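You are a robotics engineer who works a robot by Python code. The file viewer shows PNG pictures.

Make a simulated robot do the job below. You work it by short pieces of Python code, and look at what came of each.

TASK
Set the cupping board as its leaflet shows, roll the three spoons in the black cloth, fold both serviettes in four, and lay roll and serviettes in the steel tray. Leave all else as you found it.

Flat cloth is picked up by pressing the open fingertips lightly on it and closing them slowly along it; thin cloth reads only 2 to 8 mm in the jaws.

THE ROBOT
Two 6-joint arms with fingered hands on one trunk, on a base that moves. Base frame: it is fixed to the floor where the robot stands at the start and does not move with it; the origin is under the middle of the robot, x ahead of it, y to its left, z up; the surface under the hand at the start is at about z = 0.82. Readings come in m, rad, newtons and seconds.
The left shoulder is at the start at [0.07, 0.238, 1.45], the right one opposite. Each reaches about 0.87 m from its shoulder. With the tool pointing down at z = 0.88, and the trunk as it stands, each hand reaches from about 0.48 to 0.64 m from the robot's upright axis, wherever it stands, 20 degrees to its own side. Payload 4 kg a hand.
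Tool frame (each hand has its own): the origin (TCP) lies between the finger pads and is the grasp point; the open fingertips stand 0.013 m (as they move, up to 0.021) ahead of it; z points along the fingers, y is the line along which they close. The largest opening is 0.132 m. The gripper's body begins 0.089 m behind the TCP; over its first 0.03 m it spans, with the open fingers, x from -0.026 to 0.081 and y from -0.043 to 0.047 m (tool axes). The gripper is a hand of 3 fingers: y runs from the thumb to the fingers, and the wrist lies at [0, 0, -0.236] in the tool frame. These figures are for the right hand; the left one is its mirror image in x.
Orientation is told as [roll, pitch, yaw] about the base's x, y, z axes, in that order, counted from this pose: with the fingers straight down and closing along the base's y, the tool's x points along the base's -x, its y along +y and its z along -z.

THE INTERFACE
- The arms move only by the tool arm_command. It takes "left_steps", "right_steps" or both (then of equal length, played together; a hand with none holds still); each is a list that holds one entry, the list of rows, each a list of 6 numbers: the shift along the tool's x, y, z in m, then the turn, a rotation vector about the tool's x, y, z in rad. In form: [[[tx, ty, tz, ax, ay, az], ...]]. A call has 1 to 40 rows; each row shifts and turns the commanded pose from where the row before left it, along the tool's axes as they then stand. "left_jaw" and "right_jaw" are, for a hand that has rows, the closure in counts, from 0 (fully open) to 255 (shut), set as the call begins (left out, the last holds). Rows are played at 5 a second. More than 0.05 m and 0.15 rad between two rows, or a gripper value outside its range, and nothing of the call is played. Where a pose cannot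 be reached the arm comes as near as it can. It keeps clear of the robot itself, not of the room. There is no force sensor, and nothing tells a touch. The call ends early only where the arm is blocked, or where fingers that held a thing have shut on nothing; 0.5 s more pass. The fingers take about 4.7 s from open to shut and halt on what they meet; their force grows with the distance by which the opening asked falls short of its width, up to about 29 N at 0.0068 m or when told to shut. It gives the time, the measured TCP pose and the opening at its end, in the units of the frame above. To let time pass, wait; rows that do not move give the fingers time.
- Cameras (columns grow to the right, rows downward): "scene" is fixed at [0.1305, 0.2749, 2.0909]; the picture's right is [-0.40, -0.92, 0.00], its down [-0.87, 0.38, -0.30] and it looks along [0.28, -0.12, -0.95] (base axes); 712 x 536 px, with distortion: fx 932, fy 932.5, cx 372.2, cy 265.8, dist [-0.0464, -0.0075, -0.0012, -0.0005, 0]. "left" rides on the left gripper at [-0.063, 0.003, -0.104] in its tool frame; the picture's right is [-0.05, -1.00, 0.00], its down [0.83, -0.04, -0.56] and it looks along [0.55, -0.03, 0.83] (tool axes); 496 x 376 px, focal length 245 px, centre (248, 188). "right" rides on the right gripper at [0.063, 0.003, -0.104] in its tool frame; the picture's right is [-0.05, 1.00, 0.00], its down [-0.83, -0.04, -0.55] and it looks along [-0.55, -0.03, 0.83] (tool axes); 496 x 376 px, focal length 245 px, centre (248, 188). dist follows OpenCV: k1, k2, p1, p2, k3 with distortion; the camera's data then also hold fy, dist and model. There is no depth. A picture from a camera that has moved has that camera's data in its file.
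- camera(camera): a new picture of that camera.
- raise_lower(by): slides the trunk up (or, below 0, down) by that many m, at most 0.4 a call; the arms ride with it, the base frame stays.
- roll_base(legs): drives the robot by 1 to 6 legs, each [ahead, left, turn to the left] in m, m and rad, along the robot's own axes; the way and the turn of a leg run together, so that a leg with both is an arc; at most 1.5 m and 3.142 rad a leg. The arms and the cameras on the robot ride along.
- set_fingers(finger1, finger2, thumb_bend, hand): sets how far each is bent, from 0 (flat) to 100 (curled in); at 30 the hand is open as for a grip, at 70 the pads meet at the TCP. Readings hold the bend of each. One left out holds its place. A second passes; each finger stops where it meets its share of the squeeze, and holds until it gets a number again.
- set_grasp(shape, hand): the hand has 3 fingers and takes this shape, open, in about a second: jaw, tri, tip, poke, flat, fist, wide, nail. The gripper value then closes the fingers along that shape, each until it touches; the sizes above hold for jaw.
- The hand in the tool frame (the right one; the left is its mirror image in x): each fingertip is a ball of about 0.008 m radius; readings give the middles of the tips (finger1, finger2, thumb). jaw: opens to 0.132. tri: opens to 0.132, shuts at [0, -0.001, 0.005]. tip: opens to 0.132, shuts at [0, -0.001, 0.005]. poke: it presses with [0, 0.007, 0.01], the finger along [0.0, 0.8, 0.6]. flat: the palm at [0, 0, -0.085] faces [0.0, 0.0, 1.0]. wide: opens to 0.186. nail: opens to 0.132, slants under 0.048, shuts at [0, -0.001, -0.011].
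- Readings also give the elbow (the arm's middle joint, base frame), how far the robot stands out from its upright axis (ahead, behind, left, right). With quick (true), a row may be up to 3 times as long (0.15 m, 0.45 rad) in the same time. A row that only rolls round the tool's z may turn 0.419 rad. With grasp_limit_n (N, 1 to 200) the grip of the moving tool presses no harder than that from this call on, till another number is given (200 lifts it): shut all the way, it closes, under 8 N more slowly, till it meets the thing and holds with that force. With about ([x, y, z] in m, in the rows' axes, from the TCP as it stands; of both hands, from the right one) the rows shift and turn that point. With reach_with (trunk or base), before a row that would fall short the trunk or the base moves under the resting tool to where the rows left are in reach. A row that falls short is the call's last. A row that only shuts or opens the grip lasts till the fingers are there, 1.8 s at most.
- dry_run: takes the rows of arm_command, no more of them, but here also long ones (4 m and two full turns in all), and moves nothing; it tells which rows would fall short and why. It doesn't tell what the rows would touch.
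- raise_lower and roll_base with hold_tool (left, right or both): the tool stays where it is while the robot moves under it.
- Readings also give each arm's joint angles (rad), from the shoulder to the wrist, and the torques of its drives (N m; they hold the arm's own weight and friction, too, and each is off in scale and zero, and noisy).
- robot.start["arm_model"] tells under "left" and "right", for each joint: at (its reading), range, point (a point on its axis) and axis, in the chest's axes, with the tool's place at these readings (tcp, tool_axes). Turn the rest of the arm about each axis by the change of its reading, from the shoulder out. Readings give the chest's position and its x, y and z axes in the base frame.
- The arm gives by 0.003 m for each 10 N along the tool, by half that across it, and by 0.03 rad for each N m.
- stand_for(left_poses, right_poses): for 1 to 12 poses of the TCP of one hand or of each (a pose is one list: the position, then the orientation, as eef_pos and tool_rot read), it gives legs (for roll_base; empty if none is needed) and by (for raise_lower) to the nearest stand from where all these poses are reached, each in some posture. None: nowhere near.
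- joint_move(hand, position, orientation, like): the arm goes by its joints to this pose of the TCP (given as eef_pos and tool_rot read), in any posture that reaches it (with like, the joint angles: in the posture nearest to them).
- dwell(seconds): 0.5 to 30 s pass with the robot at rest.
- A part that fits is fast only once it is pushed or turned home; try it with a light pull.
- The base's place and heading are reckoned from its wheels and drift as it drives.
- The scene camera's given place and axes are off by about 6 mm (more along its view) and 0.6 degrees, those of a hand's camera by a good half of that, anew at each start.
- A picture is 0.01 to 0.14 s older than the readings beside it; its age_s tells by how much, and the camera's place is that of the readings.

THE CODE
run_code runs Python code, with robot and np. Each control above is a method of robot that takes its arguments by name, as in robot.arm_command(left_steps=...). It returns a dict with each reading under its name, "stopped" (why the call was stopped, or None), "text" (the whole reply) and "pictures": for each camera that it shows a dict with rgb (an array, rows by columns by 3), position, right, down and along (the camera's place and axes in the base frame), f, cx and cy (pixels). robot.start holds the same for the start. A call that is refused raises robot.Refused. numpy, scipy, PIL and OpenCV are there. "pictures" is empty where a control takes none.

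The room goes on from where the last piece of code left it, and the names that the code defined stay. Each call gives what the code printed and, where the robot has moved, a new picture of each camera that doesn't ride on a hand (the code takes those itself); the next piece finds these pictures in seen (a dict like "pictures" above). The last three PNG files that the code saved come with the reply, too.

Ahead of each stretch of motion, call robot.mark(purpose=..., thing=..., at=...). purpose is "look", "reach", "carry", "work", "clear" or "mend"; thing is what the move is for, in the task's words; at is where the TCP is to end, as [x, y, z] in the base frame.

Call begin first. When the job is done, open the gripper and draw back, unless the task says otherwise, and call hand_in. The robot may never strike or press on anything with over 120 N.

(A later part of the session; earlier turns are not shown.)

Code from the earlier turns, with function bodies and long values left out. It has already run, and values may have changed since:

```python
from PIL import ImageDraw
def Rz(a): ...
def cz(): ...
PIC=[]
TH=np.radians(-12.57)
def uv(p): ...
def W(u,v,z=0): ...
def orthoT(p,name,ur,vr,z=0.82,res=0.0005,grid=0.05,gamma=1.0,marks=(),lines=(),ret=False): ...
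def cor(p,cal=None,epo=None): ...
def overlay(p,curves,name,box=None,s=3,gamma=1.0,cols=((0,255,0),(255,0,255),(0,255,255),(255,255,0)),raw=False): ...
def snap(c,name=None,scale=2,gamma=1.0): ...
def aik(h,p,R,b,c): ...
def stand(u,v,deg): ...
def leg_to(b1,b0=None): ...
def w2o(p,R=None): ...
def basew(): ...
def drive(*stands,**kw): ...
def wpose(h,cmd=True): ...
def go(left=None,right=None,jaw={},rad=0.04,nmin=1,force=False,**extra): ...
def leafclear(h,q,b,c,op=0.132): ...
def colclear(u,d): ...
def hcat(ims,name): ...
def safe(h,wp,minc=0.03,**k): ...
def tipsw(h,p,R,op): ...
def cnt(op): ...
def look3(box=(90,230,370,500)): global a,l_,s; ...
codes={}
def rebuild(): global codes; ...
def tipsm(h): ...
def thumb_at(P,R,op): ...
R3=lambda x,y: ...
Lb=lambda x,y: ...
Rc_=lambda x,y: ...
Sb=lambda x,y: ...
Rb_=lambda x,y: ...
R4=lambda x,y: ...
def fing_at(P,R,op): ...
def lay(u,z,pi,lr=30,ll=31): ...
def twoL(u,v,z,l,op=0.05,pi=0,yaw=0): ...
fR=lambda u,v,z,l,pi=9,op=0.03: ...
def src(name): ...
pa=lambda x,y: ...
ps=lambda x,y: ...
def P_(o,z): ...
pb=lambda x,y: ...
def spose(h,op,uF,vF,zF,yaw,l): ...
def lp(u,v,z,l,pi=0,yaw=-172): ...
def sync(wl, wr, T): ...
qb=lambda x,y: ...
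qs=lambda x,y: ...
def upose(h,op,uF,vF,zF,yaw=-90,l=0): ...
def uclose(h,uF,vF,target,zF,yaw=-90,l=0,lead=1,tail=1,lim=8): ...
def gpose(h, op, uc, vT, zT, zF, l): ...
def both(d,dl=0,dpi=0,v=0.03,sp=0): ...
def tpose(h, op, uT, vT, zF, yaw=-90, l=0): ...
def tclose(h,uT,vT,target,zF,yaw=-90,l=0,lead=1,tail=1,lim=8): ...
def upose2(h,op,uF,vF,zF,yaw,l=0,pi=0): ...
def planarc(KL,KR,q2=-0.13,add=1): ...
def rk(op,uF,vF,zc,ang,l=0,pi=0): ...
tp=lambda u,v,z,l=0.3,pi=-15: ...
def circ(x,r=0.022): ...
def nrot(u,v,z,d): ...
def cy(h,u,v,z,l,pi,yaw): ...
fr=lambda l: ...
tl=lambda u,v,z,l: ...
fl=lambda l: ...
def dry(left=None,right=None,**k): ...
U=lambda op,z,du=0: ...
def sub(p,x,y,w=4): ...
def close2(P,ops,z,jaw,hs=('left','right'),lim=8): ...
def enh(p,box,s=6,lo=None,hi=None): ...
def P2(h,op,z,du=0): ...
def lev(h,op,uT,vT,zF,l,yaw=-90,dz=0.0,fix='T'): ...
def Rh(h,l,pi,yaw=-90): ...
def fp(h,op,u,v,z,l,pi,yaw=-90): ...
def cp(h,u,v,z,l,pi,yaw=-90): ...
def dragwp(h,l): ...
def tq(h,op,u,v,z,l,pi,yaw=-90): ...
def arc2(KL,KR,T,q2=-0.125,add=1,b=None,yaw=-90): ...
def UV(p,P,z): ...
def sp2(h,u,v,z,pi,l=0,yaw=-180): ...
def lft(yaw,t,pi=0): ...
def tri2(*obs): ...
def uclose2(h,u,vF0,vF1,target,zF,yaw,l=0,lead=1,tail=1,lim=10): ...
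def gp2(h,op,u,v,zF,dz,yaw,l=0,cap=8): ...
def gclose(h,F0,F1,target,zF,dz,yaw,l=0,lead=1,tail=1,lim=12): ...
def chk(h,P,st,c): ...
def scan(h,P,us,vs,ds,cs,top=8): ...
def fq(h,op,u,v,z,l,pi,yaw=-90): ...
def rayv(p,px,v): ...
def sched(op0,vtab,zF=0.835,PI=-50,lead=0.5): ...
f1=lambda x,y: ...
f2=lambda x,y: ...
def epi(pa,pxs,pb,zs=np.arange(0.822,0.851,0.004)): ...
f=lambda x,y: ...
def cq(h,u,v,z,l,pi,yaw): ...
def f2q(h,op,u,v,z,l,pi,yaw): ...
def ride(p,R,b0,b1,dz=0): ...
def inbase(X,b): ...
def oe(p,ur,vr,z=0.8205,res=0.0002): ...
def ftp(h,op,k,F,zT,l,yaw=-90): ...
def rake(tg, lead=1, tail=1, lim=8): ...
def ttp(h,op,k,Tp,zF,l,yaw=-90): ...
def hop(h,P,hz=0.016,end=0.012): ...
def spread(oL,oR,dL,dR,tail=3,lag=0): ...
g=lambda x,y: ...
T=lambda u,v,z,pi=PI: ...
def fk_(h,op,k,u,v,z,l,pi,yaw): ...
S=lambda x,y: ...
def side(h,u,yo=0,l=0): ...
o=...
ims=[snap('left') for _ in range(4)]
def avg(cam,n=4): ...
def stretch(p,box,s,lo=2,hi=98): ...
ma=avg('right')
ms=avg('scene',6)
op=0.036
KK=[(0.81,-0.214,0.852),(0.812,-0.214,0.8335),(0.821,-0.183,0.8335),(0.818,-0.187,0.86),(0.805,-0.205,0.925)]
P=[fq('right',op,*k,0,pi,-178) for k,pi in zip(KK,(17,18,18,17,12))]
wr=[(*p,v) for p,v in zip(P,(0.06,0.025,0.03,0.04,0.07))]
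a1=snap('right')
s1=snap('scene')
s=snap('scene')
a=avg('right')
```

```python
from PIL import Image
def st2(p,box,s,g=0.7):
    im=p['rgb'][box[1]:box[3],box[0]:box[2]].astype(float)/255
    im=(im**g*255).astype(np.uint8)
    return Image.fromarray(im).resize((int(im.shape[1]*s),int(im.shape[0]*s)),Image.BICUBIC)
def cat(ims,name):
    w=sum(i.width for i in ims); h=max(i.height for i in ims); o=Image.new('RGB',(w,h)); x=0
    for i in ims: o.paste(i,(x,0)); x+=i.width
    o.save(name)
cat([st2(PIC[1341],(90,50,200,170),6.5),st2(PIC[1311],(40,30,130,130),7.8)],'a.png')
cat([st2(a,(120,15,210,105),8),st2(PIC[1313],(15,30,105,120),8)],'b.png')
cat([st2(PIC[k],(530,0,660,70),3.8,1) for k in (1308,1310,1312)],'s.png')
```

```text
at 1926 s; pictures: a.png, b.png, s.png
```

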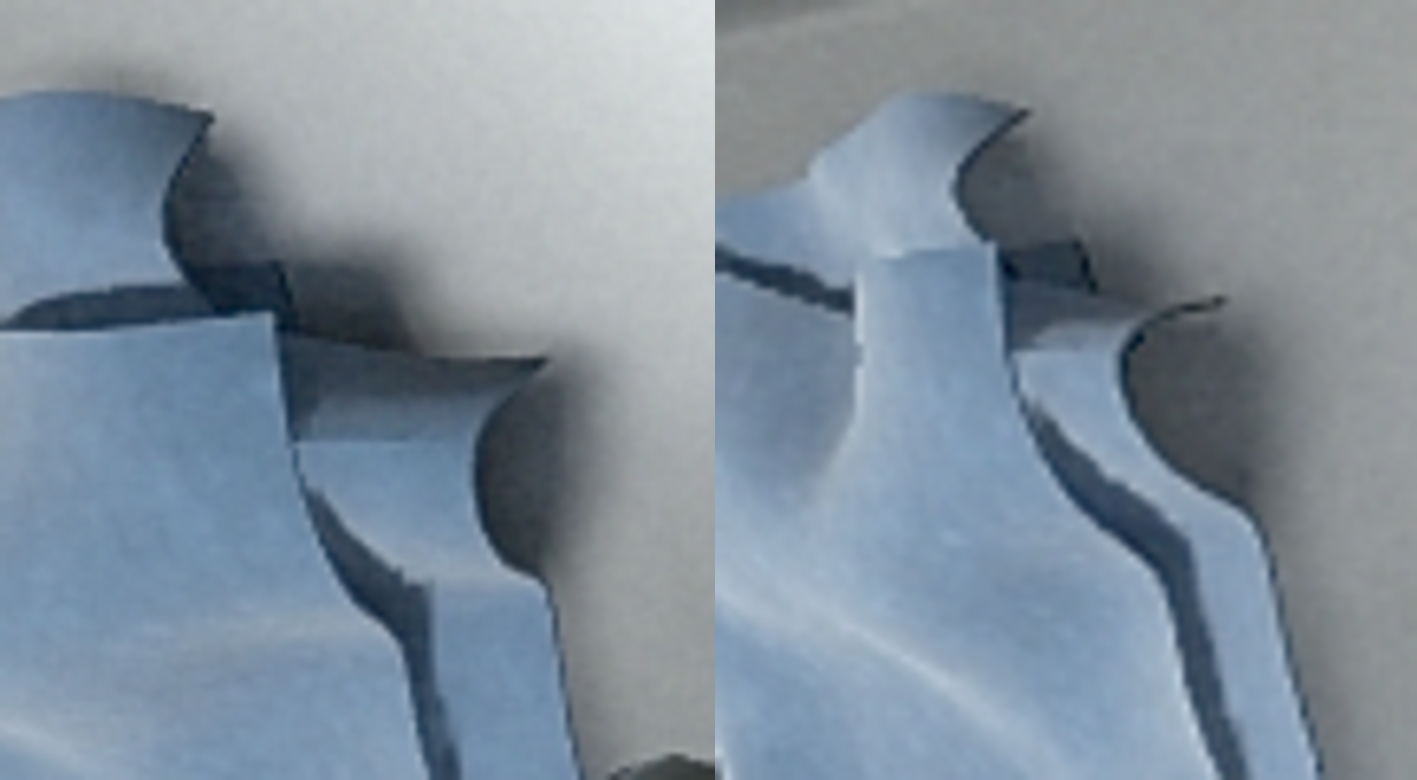

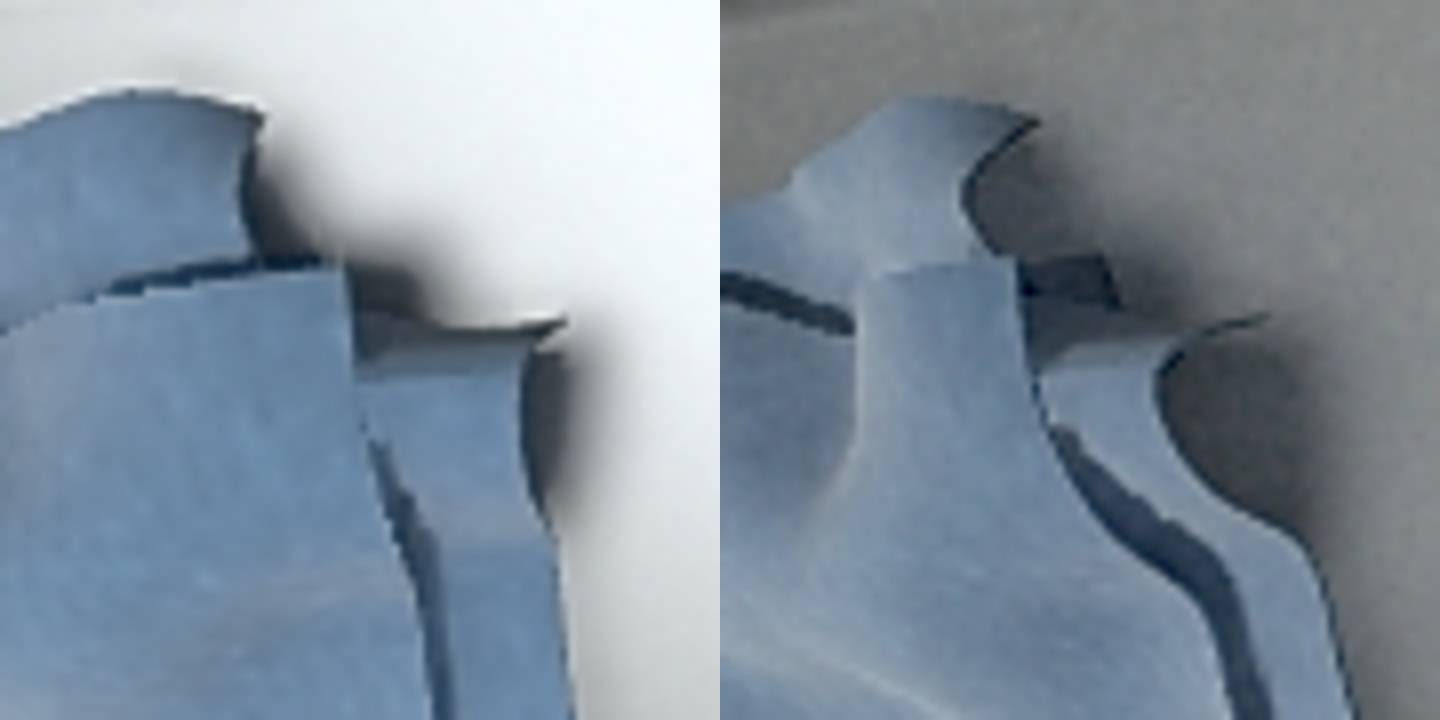

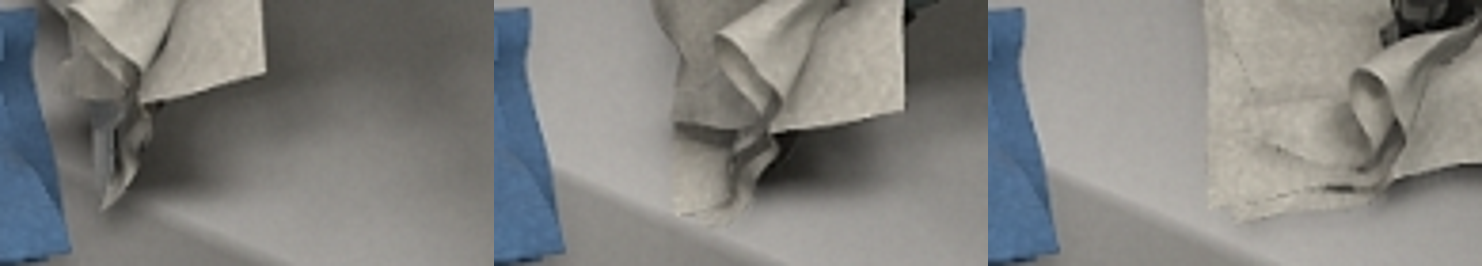

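```python
import re
rebuild()
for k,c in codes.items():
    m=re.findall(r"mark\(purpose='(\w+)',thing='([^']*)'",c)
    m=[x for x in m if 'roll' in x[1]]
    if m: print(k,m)
for n in ['gp2','gclose','upose','uclose','arc2','needl','colclear']:
    src(n)
```

```text
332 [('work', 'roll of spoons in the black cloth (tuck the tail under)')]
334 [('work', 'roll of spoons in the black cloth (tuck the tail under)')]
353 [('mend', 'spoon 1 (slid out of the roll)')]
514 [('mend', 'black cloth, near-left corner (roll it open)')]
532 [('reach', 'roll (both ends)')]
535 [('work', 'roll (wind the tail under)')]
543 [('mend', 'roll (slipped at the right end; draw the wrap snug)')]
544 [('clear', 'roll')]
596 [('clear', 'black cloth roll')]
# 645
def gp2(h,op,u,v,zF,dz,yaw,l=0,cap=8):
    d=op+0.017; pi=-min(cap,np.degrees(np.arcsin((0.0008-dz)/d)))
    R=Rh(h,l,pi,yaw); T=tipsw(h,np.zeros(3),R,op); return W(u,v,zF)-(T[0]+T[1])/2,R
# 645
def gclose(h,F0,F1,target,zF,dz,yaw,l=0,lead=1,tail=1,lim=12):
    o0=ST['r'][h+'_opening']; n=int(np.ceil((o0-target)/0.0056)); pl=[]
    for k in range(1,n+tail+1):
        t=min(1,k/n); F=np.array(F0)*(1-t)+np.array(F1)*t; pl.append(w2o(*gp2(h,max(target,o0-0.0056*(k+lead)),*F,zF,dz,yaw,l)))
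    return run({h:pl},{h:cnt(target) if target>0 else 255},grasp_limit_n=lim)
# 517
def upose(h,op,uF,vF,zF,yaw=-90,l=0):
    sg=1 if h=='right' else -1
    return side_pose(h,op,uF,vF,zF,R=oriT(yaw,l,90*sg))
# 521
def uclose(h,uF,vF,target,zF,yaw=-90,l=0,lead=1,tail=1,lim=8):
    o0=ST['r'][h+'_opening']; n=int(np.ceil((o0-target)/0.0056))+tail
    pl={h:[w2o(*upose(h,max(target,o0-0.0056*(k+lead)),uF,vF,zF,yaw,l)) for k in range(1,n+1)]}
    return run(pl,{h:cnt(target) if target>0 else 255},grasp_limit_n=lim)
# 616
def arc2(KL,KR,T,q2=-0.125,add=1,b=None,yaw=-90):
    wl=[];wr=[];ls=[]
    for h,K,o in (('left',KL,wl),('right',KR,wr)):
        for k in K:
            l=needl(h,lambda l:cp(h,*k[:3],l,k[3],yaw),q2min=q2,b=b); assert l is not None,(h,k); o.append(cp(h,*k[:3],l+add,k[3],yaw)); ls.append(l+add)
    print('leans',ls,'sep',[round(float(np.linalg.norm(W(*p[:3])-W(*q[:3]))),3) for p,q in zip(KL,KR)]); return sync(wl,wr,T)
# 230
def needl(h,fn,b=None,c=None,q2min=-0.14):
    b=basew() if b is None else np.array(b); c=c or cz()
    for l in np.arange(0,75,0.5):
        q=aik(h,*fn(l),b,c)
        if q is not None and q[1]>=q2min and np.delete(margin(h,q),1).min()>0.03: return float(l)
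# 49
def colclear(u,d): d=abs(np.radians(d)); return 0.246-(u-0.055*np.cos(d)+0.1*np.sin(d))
at 1926 s; pictures: none, as the robot has not moved
```

```python
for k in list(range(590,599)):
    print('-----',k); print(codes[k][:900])
ms=avg('scene',8)
orthoT(cor(ms),'s.png',(0.30,0.52),(0.32,0.64),z=0.832,res=0.00025,grid=0.02,gamma=0.45)
stretch(ms,(100,295,295,380),7,1,60).save('a.png')
```

```text
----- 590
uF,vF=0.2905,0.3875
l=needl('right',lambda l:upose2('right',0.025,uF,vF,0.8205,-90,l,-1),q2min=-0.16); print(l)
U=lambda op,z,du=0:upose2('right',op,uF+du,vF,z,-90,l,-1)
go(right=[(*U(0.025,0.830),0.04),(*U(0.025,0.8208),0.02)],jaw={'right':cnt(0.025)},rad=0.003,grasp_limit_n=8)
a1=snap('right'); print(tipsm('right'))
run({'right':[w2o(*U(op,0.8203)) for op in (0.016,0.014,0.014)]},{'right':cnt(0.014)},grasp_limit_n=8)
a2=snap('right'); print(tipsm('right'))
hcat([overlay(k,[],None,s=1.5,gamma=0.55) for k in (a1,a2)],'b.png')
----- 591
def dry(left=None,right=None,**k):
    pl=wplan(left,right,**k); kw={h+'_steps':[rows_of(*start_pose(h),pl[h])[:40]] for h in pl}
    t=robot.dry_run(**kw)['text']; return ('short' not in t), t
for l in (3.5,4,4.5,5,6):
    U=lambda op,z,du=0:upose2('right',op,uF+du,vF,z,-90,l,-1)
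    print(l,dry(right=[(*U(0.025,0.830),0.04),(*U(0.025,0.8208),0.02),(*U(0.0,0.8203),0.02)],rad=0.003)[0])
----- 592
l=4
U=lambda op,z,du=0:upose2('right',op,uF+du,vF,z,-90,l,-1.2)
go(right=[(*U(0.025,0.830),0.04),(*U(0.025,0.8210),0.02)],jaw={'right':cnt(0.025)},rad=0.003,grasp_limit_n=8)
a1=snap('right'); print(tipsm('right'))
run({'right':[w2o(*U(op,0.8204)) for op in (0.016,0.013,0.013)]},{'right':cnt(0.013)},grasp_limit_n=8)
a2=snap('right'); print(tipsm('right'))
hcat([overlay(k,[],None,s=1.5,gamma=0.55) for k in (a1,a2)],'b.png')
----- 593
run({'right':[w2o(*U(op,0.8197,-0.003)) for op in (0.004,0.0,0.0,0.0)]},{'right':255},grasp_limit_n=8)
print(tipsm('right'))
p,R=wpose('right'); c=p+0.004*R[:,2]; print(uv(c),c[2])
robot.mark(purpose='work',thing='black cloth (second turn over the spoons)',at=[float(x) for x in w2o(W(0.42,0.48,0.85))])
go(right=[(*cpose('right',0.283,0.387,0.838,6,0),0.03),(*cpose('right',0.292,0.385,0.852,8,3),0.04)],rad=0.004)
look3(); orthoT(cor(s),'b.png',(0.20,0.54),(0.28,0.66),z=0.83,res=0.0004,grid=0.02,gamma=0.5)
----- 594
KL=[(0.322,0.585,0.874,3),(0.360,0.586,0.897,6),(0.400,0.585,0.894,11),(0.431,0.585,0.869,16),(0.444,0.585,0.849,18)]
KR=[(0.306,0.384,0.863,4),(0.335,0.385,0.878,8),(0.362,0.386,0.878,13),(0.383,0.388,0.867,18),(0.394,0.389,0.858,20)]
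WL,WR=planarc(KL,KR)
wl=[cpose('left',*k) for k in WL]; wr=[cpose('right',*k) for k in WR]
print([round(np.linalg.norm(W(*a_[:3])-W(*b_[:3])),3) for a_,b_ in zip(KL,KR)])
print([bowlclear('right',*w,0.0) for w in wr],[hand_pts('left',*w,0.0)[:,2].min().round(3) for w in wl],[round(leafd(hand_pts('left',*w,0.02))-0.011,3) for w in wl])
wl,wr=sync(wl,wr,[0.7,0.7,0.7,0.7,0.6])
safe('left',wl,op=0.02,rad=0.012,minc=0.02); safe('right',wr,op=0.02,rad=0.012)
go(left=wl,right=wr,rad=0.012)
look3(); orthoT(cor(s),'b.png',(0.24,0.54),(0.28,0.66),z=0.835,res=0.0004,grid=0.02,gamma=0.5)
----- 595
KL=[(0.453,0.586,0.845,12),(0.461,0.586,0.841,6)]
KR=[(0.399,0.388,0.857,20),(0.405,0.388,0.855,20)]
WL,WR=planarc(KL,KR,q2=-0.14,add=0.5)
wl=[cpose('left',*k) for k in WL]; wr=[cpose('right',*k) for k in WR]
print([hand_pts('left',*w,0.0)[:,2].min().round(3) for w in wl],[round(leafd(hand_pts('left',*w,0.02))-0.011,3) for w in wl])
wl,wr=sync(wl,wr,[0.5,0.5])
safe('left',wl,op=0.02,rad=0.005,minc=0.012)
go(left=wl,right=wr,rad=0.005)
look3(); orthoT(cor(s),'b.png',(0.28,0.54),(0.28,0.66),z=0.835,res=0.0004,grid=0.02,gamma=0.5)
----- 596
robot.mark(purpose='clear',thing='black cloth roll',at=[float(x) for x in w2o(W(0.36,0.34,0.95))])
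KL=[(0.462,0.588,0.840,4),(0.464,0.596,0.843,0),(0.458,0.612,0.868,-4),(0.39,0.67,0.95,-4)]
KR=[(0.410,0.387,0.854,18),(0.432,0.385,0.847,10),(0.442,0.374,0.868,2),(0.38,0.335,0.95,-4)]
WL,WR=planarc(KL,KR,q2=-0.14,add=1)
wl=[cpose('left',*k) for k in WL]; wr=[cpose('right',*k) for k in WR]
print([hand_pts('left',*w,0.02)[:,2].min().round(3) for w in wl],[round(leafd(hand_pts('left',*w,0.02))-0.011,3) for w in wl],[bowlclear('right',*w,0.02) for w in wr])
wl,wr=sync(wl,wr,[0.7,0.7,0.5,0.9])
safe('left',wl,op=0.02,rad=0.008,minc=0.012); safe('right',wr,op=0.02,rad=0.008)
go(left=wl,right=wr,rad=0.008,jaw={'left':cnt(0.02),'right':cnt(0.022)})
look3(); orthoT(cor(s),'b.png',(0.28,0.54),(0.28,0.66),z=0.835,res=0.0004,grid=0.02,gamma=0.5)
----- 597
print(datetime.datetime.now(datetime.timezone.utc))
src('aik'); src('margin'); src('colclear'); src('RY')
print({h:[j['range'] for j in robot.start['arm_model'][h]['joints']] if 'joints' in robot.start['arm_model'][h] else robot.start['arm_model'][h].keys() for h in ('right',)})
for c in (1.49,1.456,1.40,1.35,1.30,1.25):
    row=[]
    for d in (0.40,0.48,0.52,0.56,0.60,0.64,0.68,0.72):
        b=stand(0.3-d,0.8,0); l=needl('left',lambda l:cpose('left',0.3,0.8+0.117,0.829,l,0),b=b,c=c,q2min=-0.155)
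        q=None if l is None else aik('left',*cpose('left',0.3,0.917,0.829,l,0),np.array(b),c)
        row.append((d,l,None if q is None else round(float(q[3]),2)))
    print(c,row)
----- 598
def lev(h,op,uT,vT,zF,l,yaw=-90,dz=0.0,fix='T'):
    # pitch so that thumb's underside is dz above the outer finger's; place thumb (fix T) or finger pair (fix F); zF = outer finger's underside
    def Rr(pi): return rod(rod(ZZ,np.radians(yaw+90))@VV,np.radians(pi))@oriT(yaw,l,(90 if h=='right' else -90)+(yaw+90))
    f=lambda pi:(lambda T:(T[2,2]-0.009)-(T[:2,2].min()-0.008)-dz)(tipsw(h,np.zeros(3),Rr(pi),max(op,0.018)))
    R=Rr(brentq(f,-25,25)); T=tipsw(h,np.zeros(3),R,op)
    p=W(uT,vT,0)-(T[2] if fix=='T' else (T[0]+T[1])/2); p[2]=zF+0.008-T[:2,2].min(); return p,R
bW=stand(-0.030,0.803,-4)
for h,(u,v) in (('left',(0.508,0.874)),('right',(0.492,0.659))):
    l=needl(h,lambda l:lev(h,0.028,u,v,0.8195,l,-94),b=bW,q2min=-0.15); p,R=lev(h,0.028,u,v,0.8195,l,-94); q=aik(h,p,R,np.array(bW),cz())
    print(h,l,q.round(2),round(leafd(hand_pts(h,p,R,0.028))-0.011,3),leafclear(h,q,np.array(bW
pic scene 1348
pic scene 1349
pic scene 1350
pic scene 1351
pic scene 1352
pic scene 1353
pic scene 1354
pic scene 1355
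at 1926 s; pictures: s.png, a.png
```

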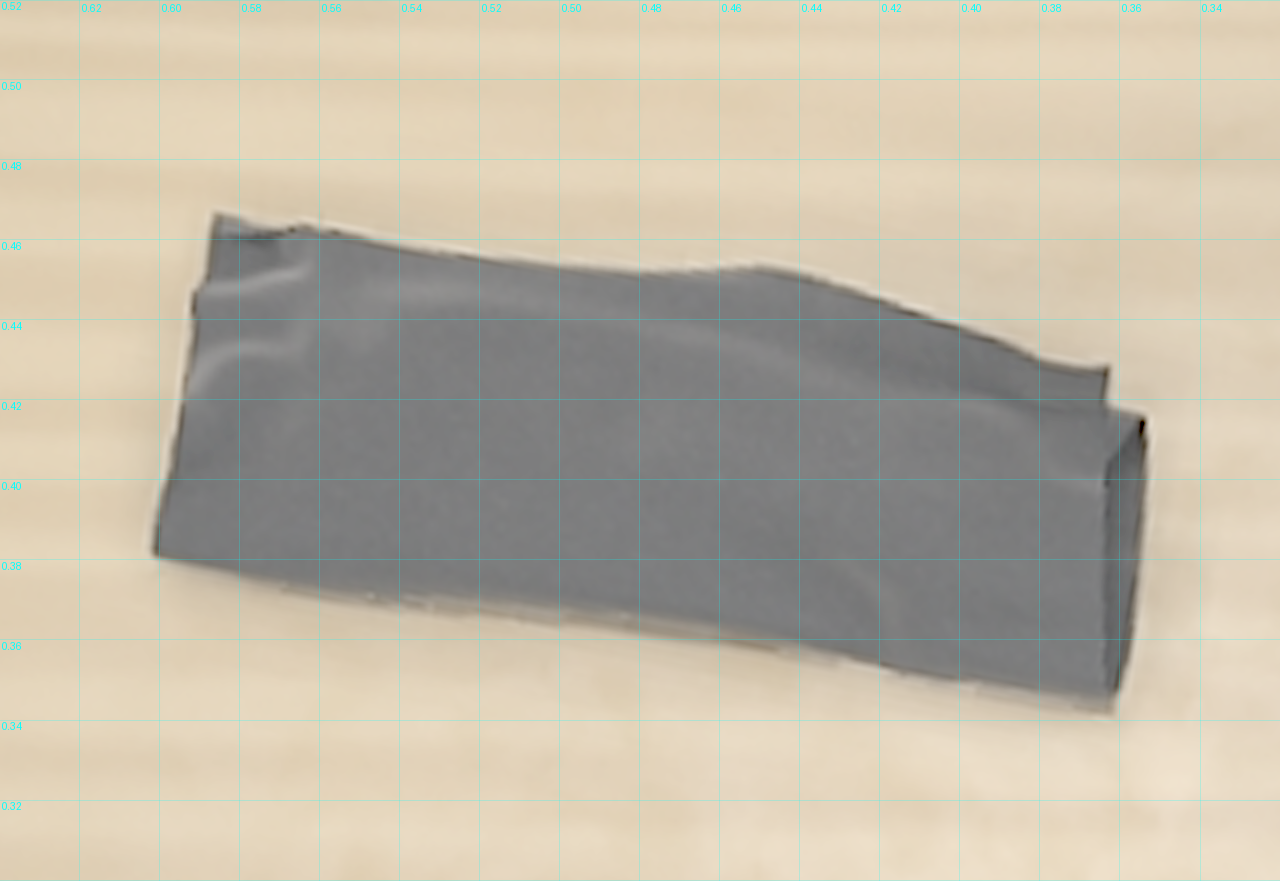

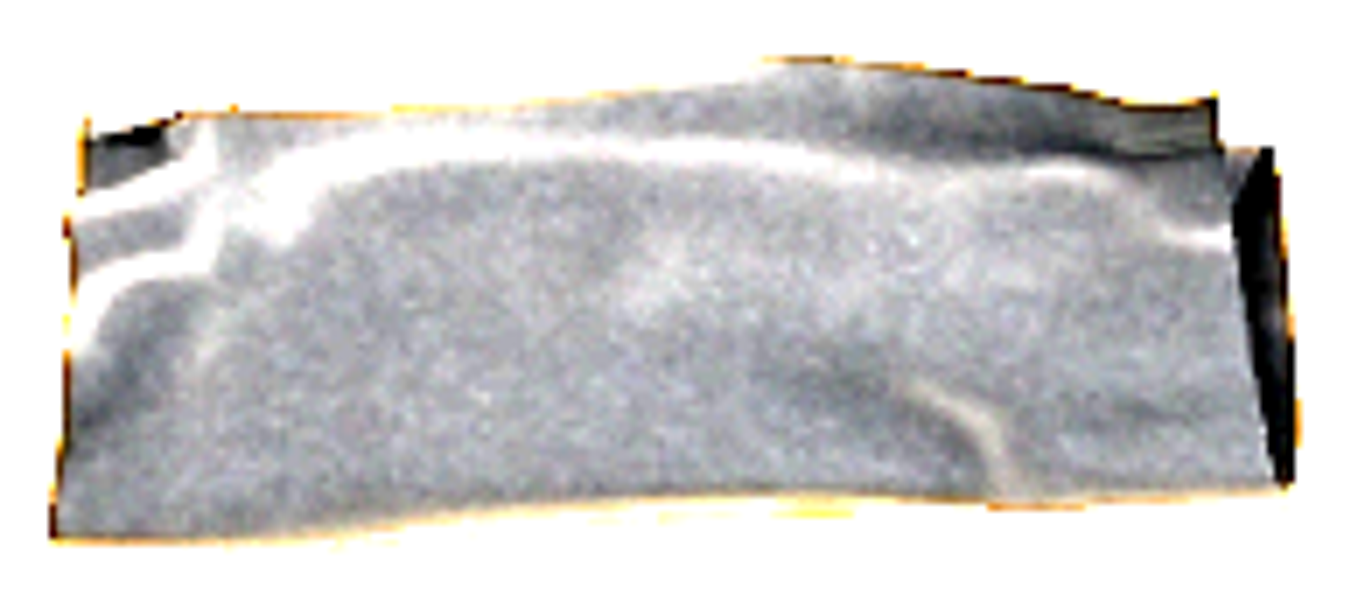

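```python
print(list(PIC[1300].keys()))
sc_=[k for k in PIC if PIC[k]['cam']=='scene' and 850<k<1010]
print(sc_)
from PIL import ImageDraw
ims=[]
for k in sc_[-60:]:
    im=st2(PIC[k],(90,270,310,420),0.95,0.5); ImageDraw.Draw(im).text((2,2),str(k),fill=(255,0,0)); ims.append(im)
W_=7; o=Image.new('RGB',(ims[0].width*W_,ims[0].height*((len(ims)+W_-1)//W_)))
for i,im in enumerate(ims): o.paste(im,((i%W_)*im.width,(i//W_)*im.height))
o.save('a.png')
for k,c in codes.items():
    if 'gclose(' in c and k>740: print(k,c[:600],'\n--')
```

```text
['position', 'right', 'down', 'along', 'f', 'cx', 'cy', 'age_s', 'rgb', 'id', 'cam', 'ep', 'tcp', 'tips']
Traceback (most recent call last):
  File "code825", line 2, in <module>
    sc_=[k for k in PIC if PIC[k]['cam']=='scene' and 850<k<1010]
                           ~~~^^^
TypeError: list indices must be integers or slices, not dict
at 1926 s; pictures: none, as the robot has not moved
```

```python
sc_=[k for k,p in enumerate(PIC) if p['cam']=='scene' and 850<k<1010]
print(sc_)
from PIL import ImageDraw
ims=[]
for k in sc_[-56:]:
    im=st2(PIC[k],(90,270,310,420),0.95,0.5); ImageDraw.Draw(im).text((2,2),str(k),fill=(255,0,0)); ims.append(im)
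W_=7; o=Image.new('RGB',(ims[0].width*W_,ims[0].height*((len(ims)+W_-1)//W_)))
for i,im in enumerate(ims): o.paste(im,((i%W_)*im.width,(i//W_)*im.height))
o.save('a.png')
for k,c in codes.items():
    if 'gclose(' in c and 740<k<820: print(k,c[:600],'\n--')
```

```text
[851, 854, 857, 860, 865, 868, 871, 876, 879, 883, 886, 890, 893, 897, 902, 905, 908, 911, 916, 921, 924, 927, 930, 933, 942, 951, 954, 957, 960, 963, 966, 969, 973, 976, 979, 982, 985, 989, 992, 995, 998, 1001, 1004, 1008]
at 1926 s; pictures: a.png
```

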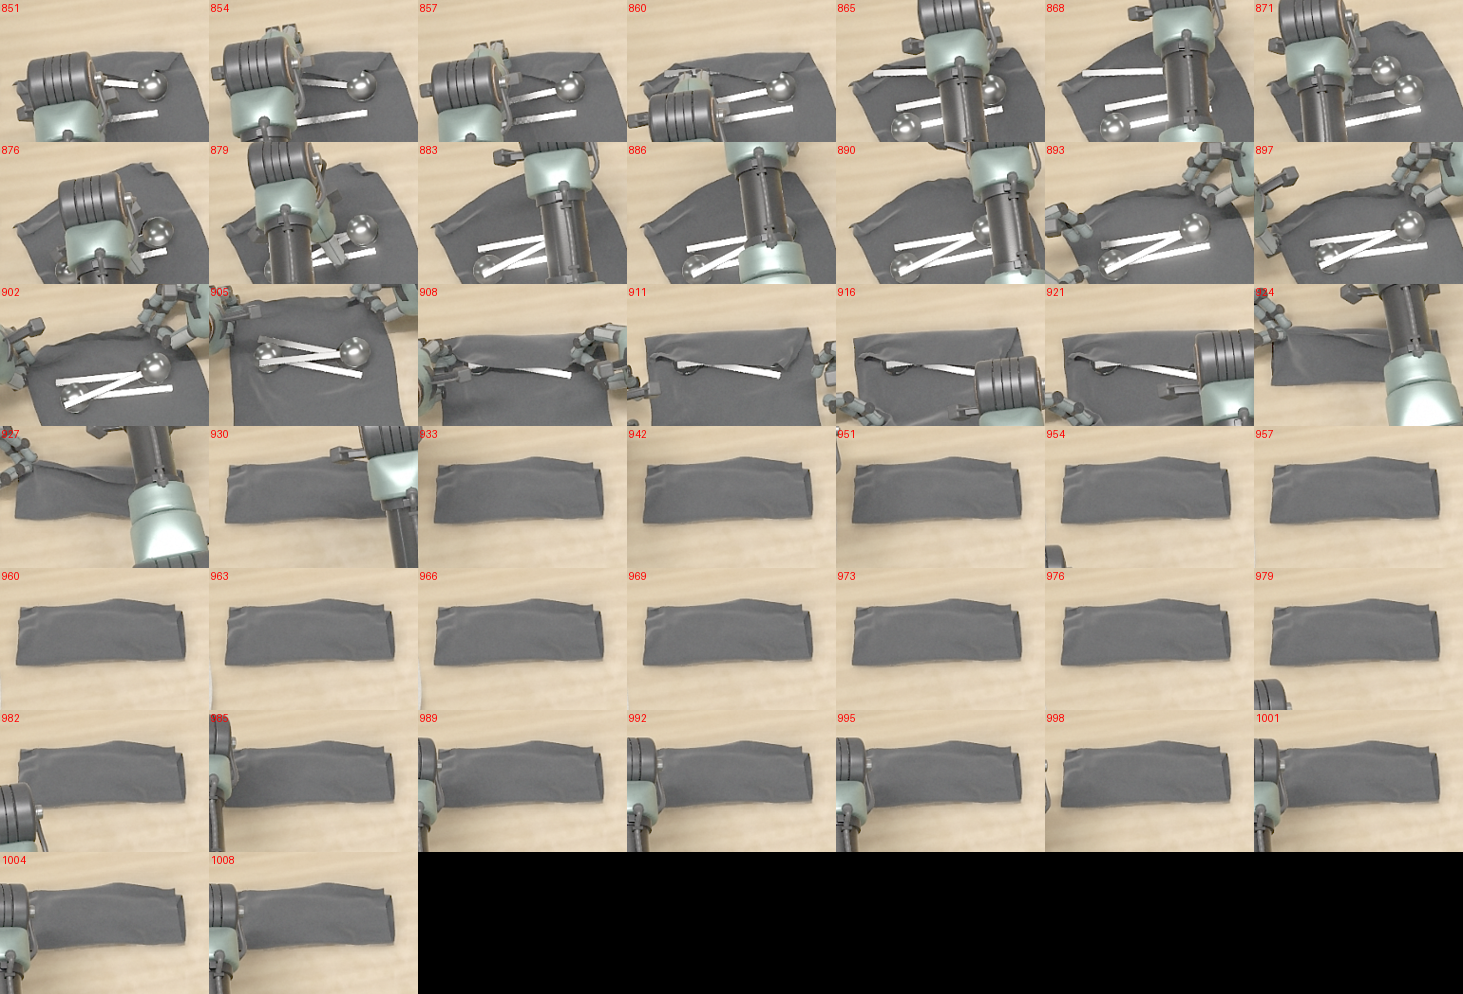

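```python
kw=dict(z=0.828,res=0.00042,grid=0.02,gamma=0.5)
i0=orthoT(cor(PIC[905]),None,(0.31,0.52),(0.32,0.63),**kw); i1=orthoT(cor(PIC[911]),None,(0.31,0.52),(0.32,0.63),**kw); i2=orthoT(cor(ms),None,(0.31,0.52),(0.32,0.63),**kw)
A=[np.array(i).astype(float) for i in (i0,i1,i2)]
top=np.concatenate([A[0],A[1]],1); bot=np.concatenate([A[2],0.5*A[0]+0.5*A[2]],1)
Image.fromarray(np.concatenate([top,bot],0).astype(np.uint8)).save('a.png')
for k,c in codes.items():
    if 'gclose(' in c and k<820: last=k
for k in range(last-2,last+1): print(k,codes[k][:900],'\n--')
src('bowlclear'); src('leg_to'); src('tipsw'); src('hand_pts')
```

```text
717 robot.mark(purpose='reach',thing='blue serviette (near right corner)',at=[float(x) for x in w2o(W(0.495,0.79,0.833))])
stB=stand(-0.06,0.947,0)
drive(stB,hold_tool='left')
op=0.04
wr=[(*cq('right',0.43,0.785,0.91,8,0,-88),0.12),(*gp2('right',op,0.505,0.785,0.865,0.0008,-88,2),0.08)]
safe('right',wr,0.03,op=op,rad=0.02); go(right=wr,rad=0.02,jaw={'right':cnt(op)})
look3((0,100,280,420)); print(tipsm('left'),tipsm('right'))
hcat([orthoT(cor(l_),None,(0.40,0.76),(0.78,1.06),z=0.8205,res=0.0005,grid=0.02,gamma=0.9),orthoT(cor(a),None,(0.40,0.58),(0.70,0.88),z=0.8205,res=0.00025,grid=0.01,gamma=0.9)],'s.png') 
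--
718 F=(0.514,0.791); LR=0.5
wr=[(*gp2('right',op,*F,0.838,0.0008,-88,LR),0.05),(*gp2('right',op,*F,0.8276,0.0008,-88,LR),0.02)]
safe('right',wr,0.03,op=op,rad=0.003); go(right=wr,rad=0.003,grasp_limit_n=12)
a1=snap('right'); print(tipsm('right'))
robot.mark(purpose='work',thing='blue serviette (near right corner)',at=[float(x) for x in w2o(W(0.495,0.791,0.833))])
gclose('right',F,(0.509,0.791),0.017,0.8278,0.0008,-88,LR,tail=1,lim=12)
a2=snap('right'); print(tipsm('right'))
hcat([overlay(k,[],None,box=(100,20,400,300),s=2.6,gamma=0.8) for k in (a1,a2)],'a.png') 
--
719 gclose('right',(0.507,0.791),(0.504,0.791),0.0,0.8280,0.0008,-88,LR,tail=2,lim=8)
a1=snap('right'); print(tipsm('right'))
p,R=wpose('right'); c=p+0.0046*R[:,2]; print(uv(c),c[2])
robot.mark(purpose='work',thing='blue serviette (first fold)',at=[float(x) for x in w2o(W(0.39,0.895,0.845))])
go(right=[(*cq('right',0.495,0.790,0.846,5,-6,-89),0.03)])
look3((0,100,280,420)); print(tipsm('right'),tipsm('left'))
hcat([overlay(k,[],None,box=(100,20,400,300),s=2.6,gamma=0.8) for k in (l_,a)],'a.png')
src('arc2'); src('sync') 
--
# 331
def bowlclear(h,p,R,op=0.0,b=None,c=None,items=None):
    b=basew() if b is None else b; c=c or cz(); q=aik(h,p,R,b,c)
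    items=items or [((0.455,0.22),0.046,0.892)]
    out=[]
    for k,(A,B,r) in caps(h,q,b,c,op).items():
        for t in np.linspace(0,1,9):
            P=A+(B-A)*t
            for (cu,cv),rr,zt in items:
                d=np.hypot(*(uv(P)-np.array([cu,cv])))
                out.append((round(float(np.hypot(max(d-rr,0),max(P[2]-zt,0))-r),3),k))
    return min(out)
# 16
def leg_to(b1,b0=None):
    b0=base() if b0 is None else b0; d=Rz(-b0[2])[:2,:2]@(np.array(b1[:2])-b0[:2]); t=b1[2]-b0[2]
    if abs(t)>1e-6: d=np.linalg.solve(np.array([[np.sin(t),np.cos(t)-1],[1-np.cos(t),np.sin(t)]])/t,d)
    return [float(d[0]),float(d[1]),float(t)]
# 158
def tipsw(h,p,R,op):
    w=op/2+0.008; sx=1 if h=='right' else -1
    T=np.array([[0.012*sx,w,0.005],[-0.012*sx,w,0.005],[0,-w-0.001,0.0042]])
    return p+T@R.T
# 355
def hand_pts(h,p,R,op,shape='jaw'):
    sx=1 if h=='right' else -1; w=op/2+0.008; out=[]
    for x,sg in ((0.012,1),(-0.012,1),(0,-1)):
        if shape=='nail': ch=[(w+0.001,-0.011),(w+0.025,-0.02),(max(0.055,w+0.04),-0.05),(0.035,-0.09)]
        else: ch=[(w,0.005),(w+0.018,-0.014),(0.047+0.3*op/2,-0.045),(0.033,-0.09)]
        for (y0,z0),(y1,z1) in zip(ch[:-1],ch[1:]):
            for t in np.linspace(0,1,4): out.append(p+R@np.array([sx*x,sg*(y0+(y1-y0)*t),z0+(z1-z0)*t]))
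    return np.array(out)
at 1926 s; pictures: a.png
```

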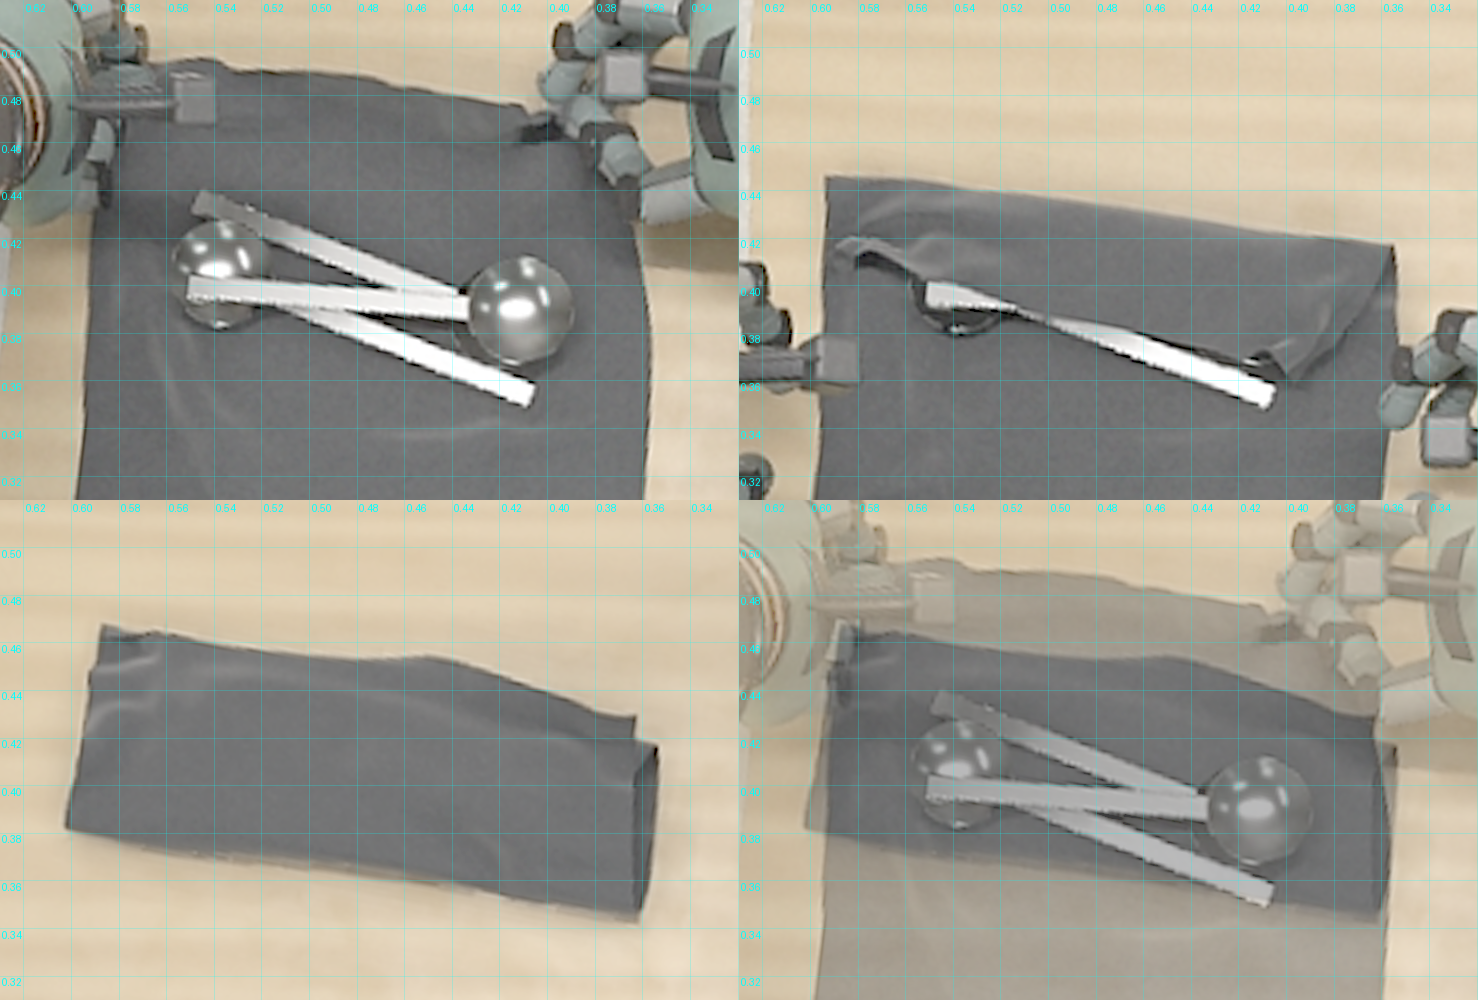

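```python
b=basew(); c_,s_=np.cos(b[2]-TH),np.sin(b[2]-TH); ub,vb=uv(b); dg=np.degrees(b[2]-TH)
PR=cq('right',ub+0.45*c_+0.195*s_,vb+0.45*s_-0.195*c_,0.985,1,0,-90+dg)
st1=stand(-0.015,0.645,-7)
def arcpts(b0,b1,n=12):
    x,y,t=leg_to(b1,np.array(b0)); out=[]
    for f_ in np.linspace(0,1,n):
        a_=t*f_
        d=(np.array([[np.sin(a_),np.cos(a_)-1],[1-np.cos(a_),np.sin(a_)]])/t)@np.array([x,y]) if abs(t)>1e-6 else f_*np.array([x,y])
        out.append(np.r_[np.array(b0[:2])+Rz(b0[2])[:2,:2]@d,b0[2]+a_])
    return out
PLn=wpose('left')
for bb in arcpts(b,st1):
    o=[]
    for h,P in (('left',PLn),('right',PR)):
        Q=ride(*P,b,bb); o.append((uv(Q[0]).round(2).tolist(),leafclear(h,aik(h,*Q,bb,cz()),bb,cz(),0.06)))
    print(uv(bb).round(3),round(np.degrees(bb[2]-TH)),round(colclear(uv(bb)[0],np.degrees(bb[2]-TH)),3),o)
wr=[(*cq('right',0.77,-0.225,0.97,6,6,-145),0.1),(*PR,0.1)]
print(chk('right',[w[:2] for w in wr],None,cz()))
safe('right',wr,0.04,op=0.06,rad=0.02)
```

```text
[ 0.225 -0.134] 13 0.052 [([0.57, 0.19], (0.097, 'f1')), ([0.71, -0.22], (0.36, 'cam'))]
[ 0.192 -0.068] 11 0.088 [([0.55, 0.24], (0.107, 'f1')), ([0.67, -0.17], (0.315, 'cam'))]
[0.161 0.   ] 9 0.123 [([0.53, 0.3], (0.115, 'f1')), ([0.64, -0.12], (0.275, 'cam'))]
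[0.133 0.069] 8 0.155 [([0.51, 0.35], (0.123, 'f1')), ([0.6, -0.06], (0.241, 'cam'))]
[0.106 0.139] 6 0.184 [([0.49, 0.41], (0.128, 'f1')), ([0.57, -0.01], (0.203, 'f1'))]
[0.082 0.209] 4 0.212 [([0.48, 0.47], (0.132, 'f1')), ([0.54, 0.05], (0.167, 'f1'))]
[0.06 0.28] 2 0.237 [([0.46, 0.53], (0.134, 'f1')), ([0.52, 0.1], (0.145, 'f1'))]
[0.04  0.352] 0 0.26 [([0.45, 0.59], (0.134, 'f1')), ([0.49, 0.16], (0.141, 'f1'))]
[0.023 0.425] -2 0.275 [([0.44, 0.65], (0.144, 'f1')), ([0.47, 0.22], (0.152, 'f1'))]
[0.008 0.498] -3 0.287 [([0.43, 0.71], (0.171, 'f1')), ([0.45, 0.28], (0.161, 'f1'))]
[-0.005  0.571] -5 0.296 [([0.43, 0.77], (0.208, 'f1')), ([0.43, 0.34], (0.168, 'f1'))]
[-0.015  0.645] -7 0.303 [([0.42, 0.82], (0.252, 'f1')), ([0.41, 0.4], (0.174, 'f1'))]
[(0.02, 0.24), (-0.14, 0.09)]
right rows 16 margin 0.04 leaflet (0.336, 'f2', [0.802, -0.184])
at 1926 s; pictures: none, as the robot has not moved
```

```python
st1=stand(-0.022,0.620,-7)
robot.mark(purpose='reach',thing='roll (right end)',at=[float(x) for x in w2o(W(0.385,0.375,0.834))])
go(right=wr,rad=0.02,jaw={'right':cnt(0.06)})
drive(st1)
op=0.06; YR=-97
P=gp2('right',op,0.423,0.368,0.885,0.0008,YR,1); print(chk('right',[P],None,cz()))
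safe('right',[(*P,0.1)],0.04,op=op); go(right=[(*P,0.1)])
look3((90,250,330,420))
hcat([orthoT(cor(k),None,(0.31,0.49),(0.30,0.48),z=0.826,res=0.00024,grid=0.01,gamma=0.5) for k in (a,s)],'b.png')
```

```text
right at [ 0.6805 -0.3071  0.9899] err mm [-1.2  0.6  0.3] deg 0.14 open 0.0592 bend [52.0, 52.0, 52.0] cz 1.4559
legs [[-0.208  0.77  -0.351]] stopped None now [-0.0246  0.6203] deg -5.6 ep 58 t 1934.3
[(-0.08, 0.38)]
right rows 6 margin 0.02 leaflet (0.151, 'f1', [0.385, 0.373])
  right at [0.4475 0.3246 0.889 ] err mm [-0.4 -2.7 -1. ] deg 0.25 open 0.0594 bend [52.0, 52.0, 52.0] cz 1.4559
pic right 1356
pic left 1357
pic scene 1358
at 1936 s; pictures: scene, a.png, s.png, b.png
```

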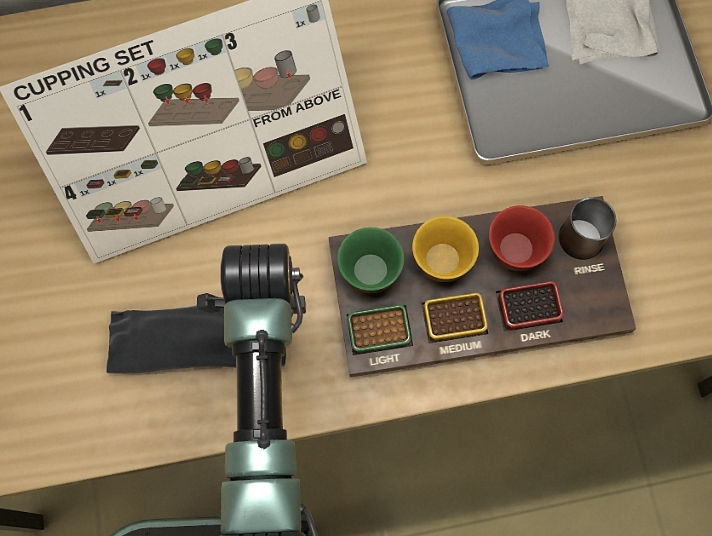

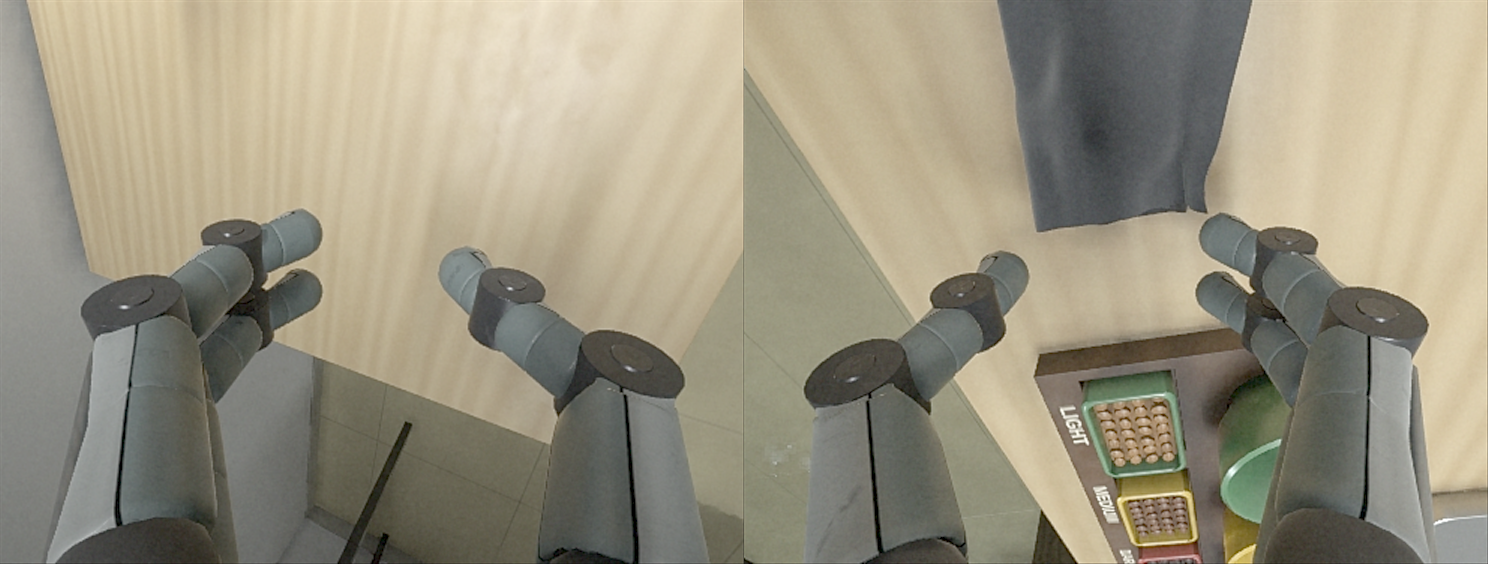

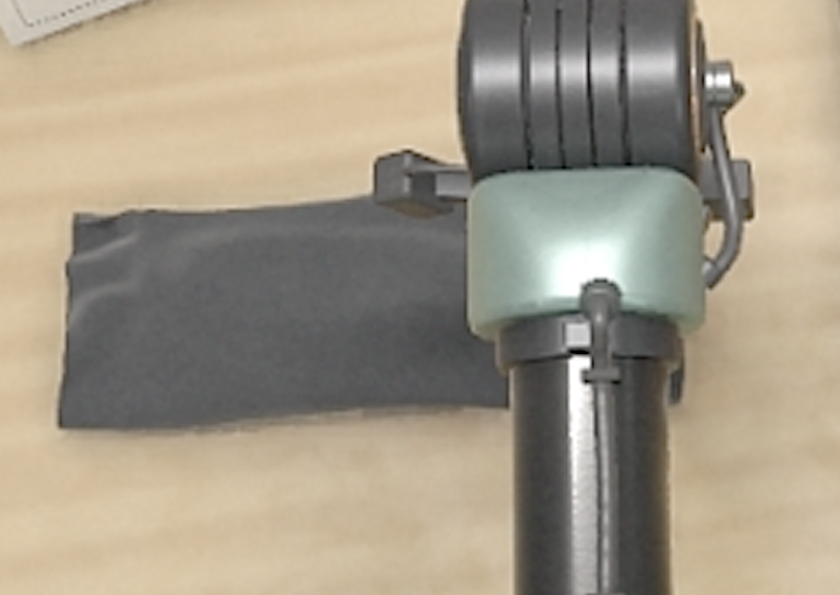

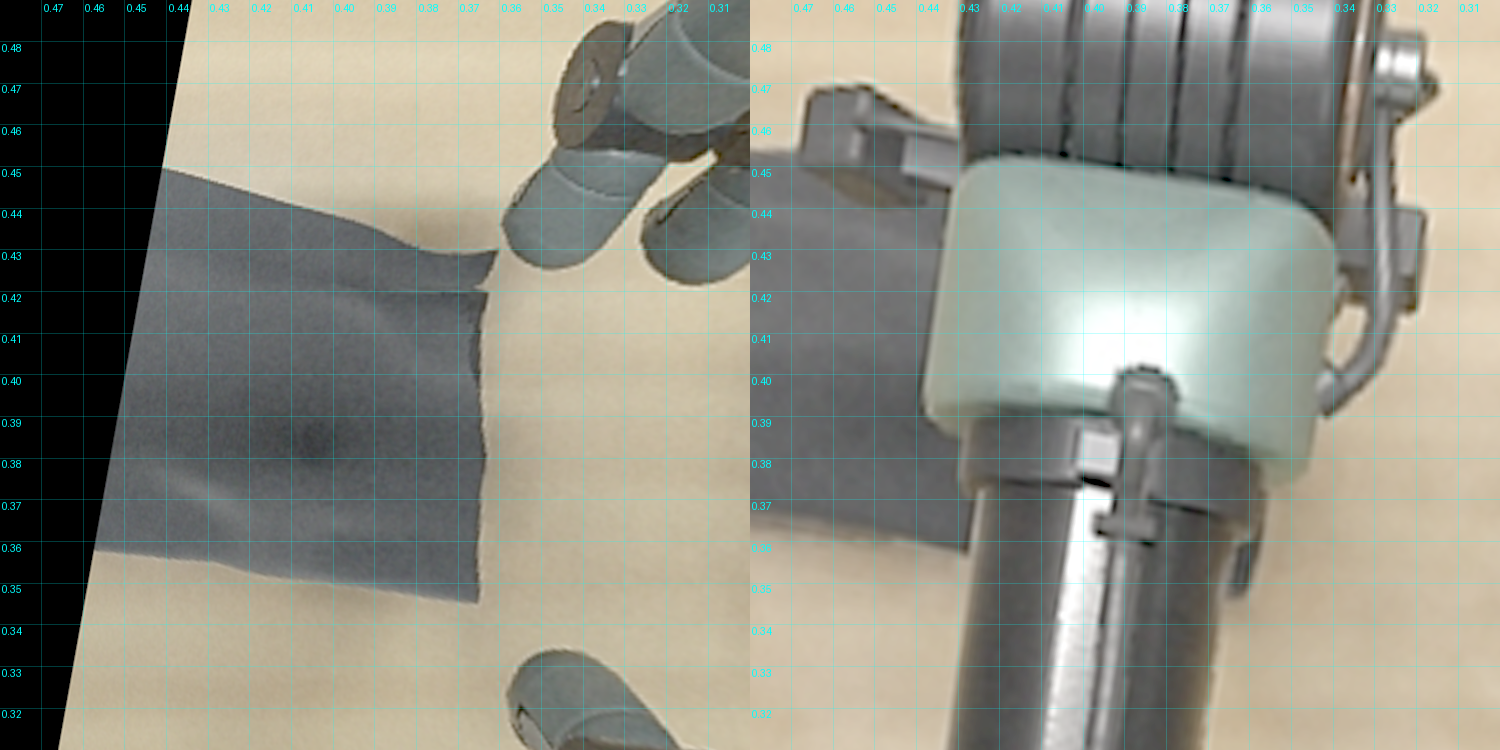

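```python
ma=avg('right'); ms2=avg('scene',4)
cat([st2(ma,(180,120,330,270),5,0.5),st2(ms2,(320,330,380,390),12.5,0.6)],'a.png')
st2(ma,(180,60,340,170),9,0.42).save('b.png')
st2(ms,(240,295,300,380),11,0.42).save('s.png')
```

```text
pic right 1359
pic right 1360
pic right 1361
pic right 1362
pic scene 1363
pic scene 1364
pic scene 1365
pic scene 1366
at 1936 s; pictures: a.png, b.png, s.png
```

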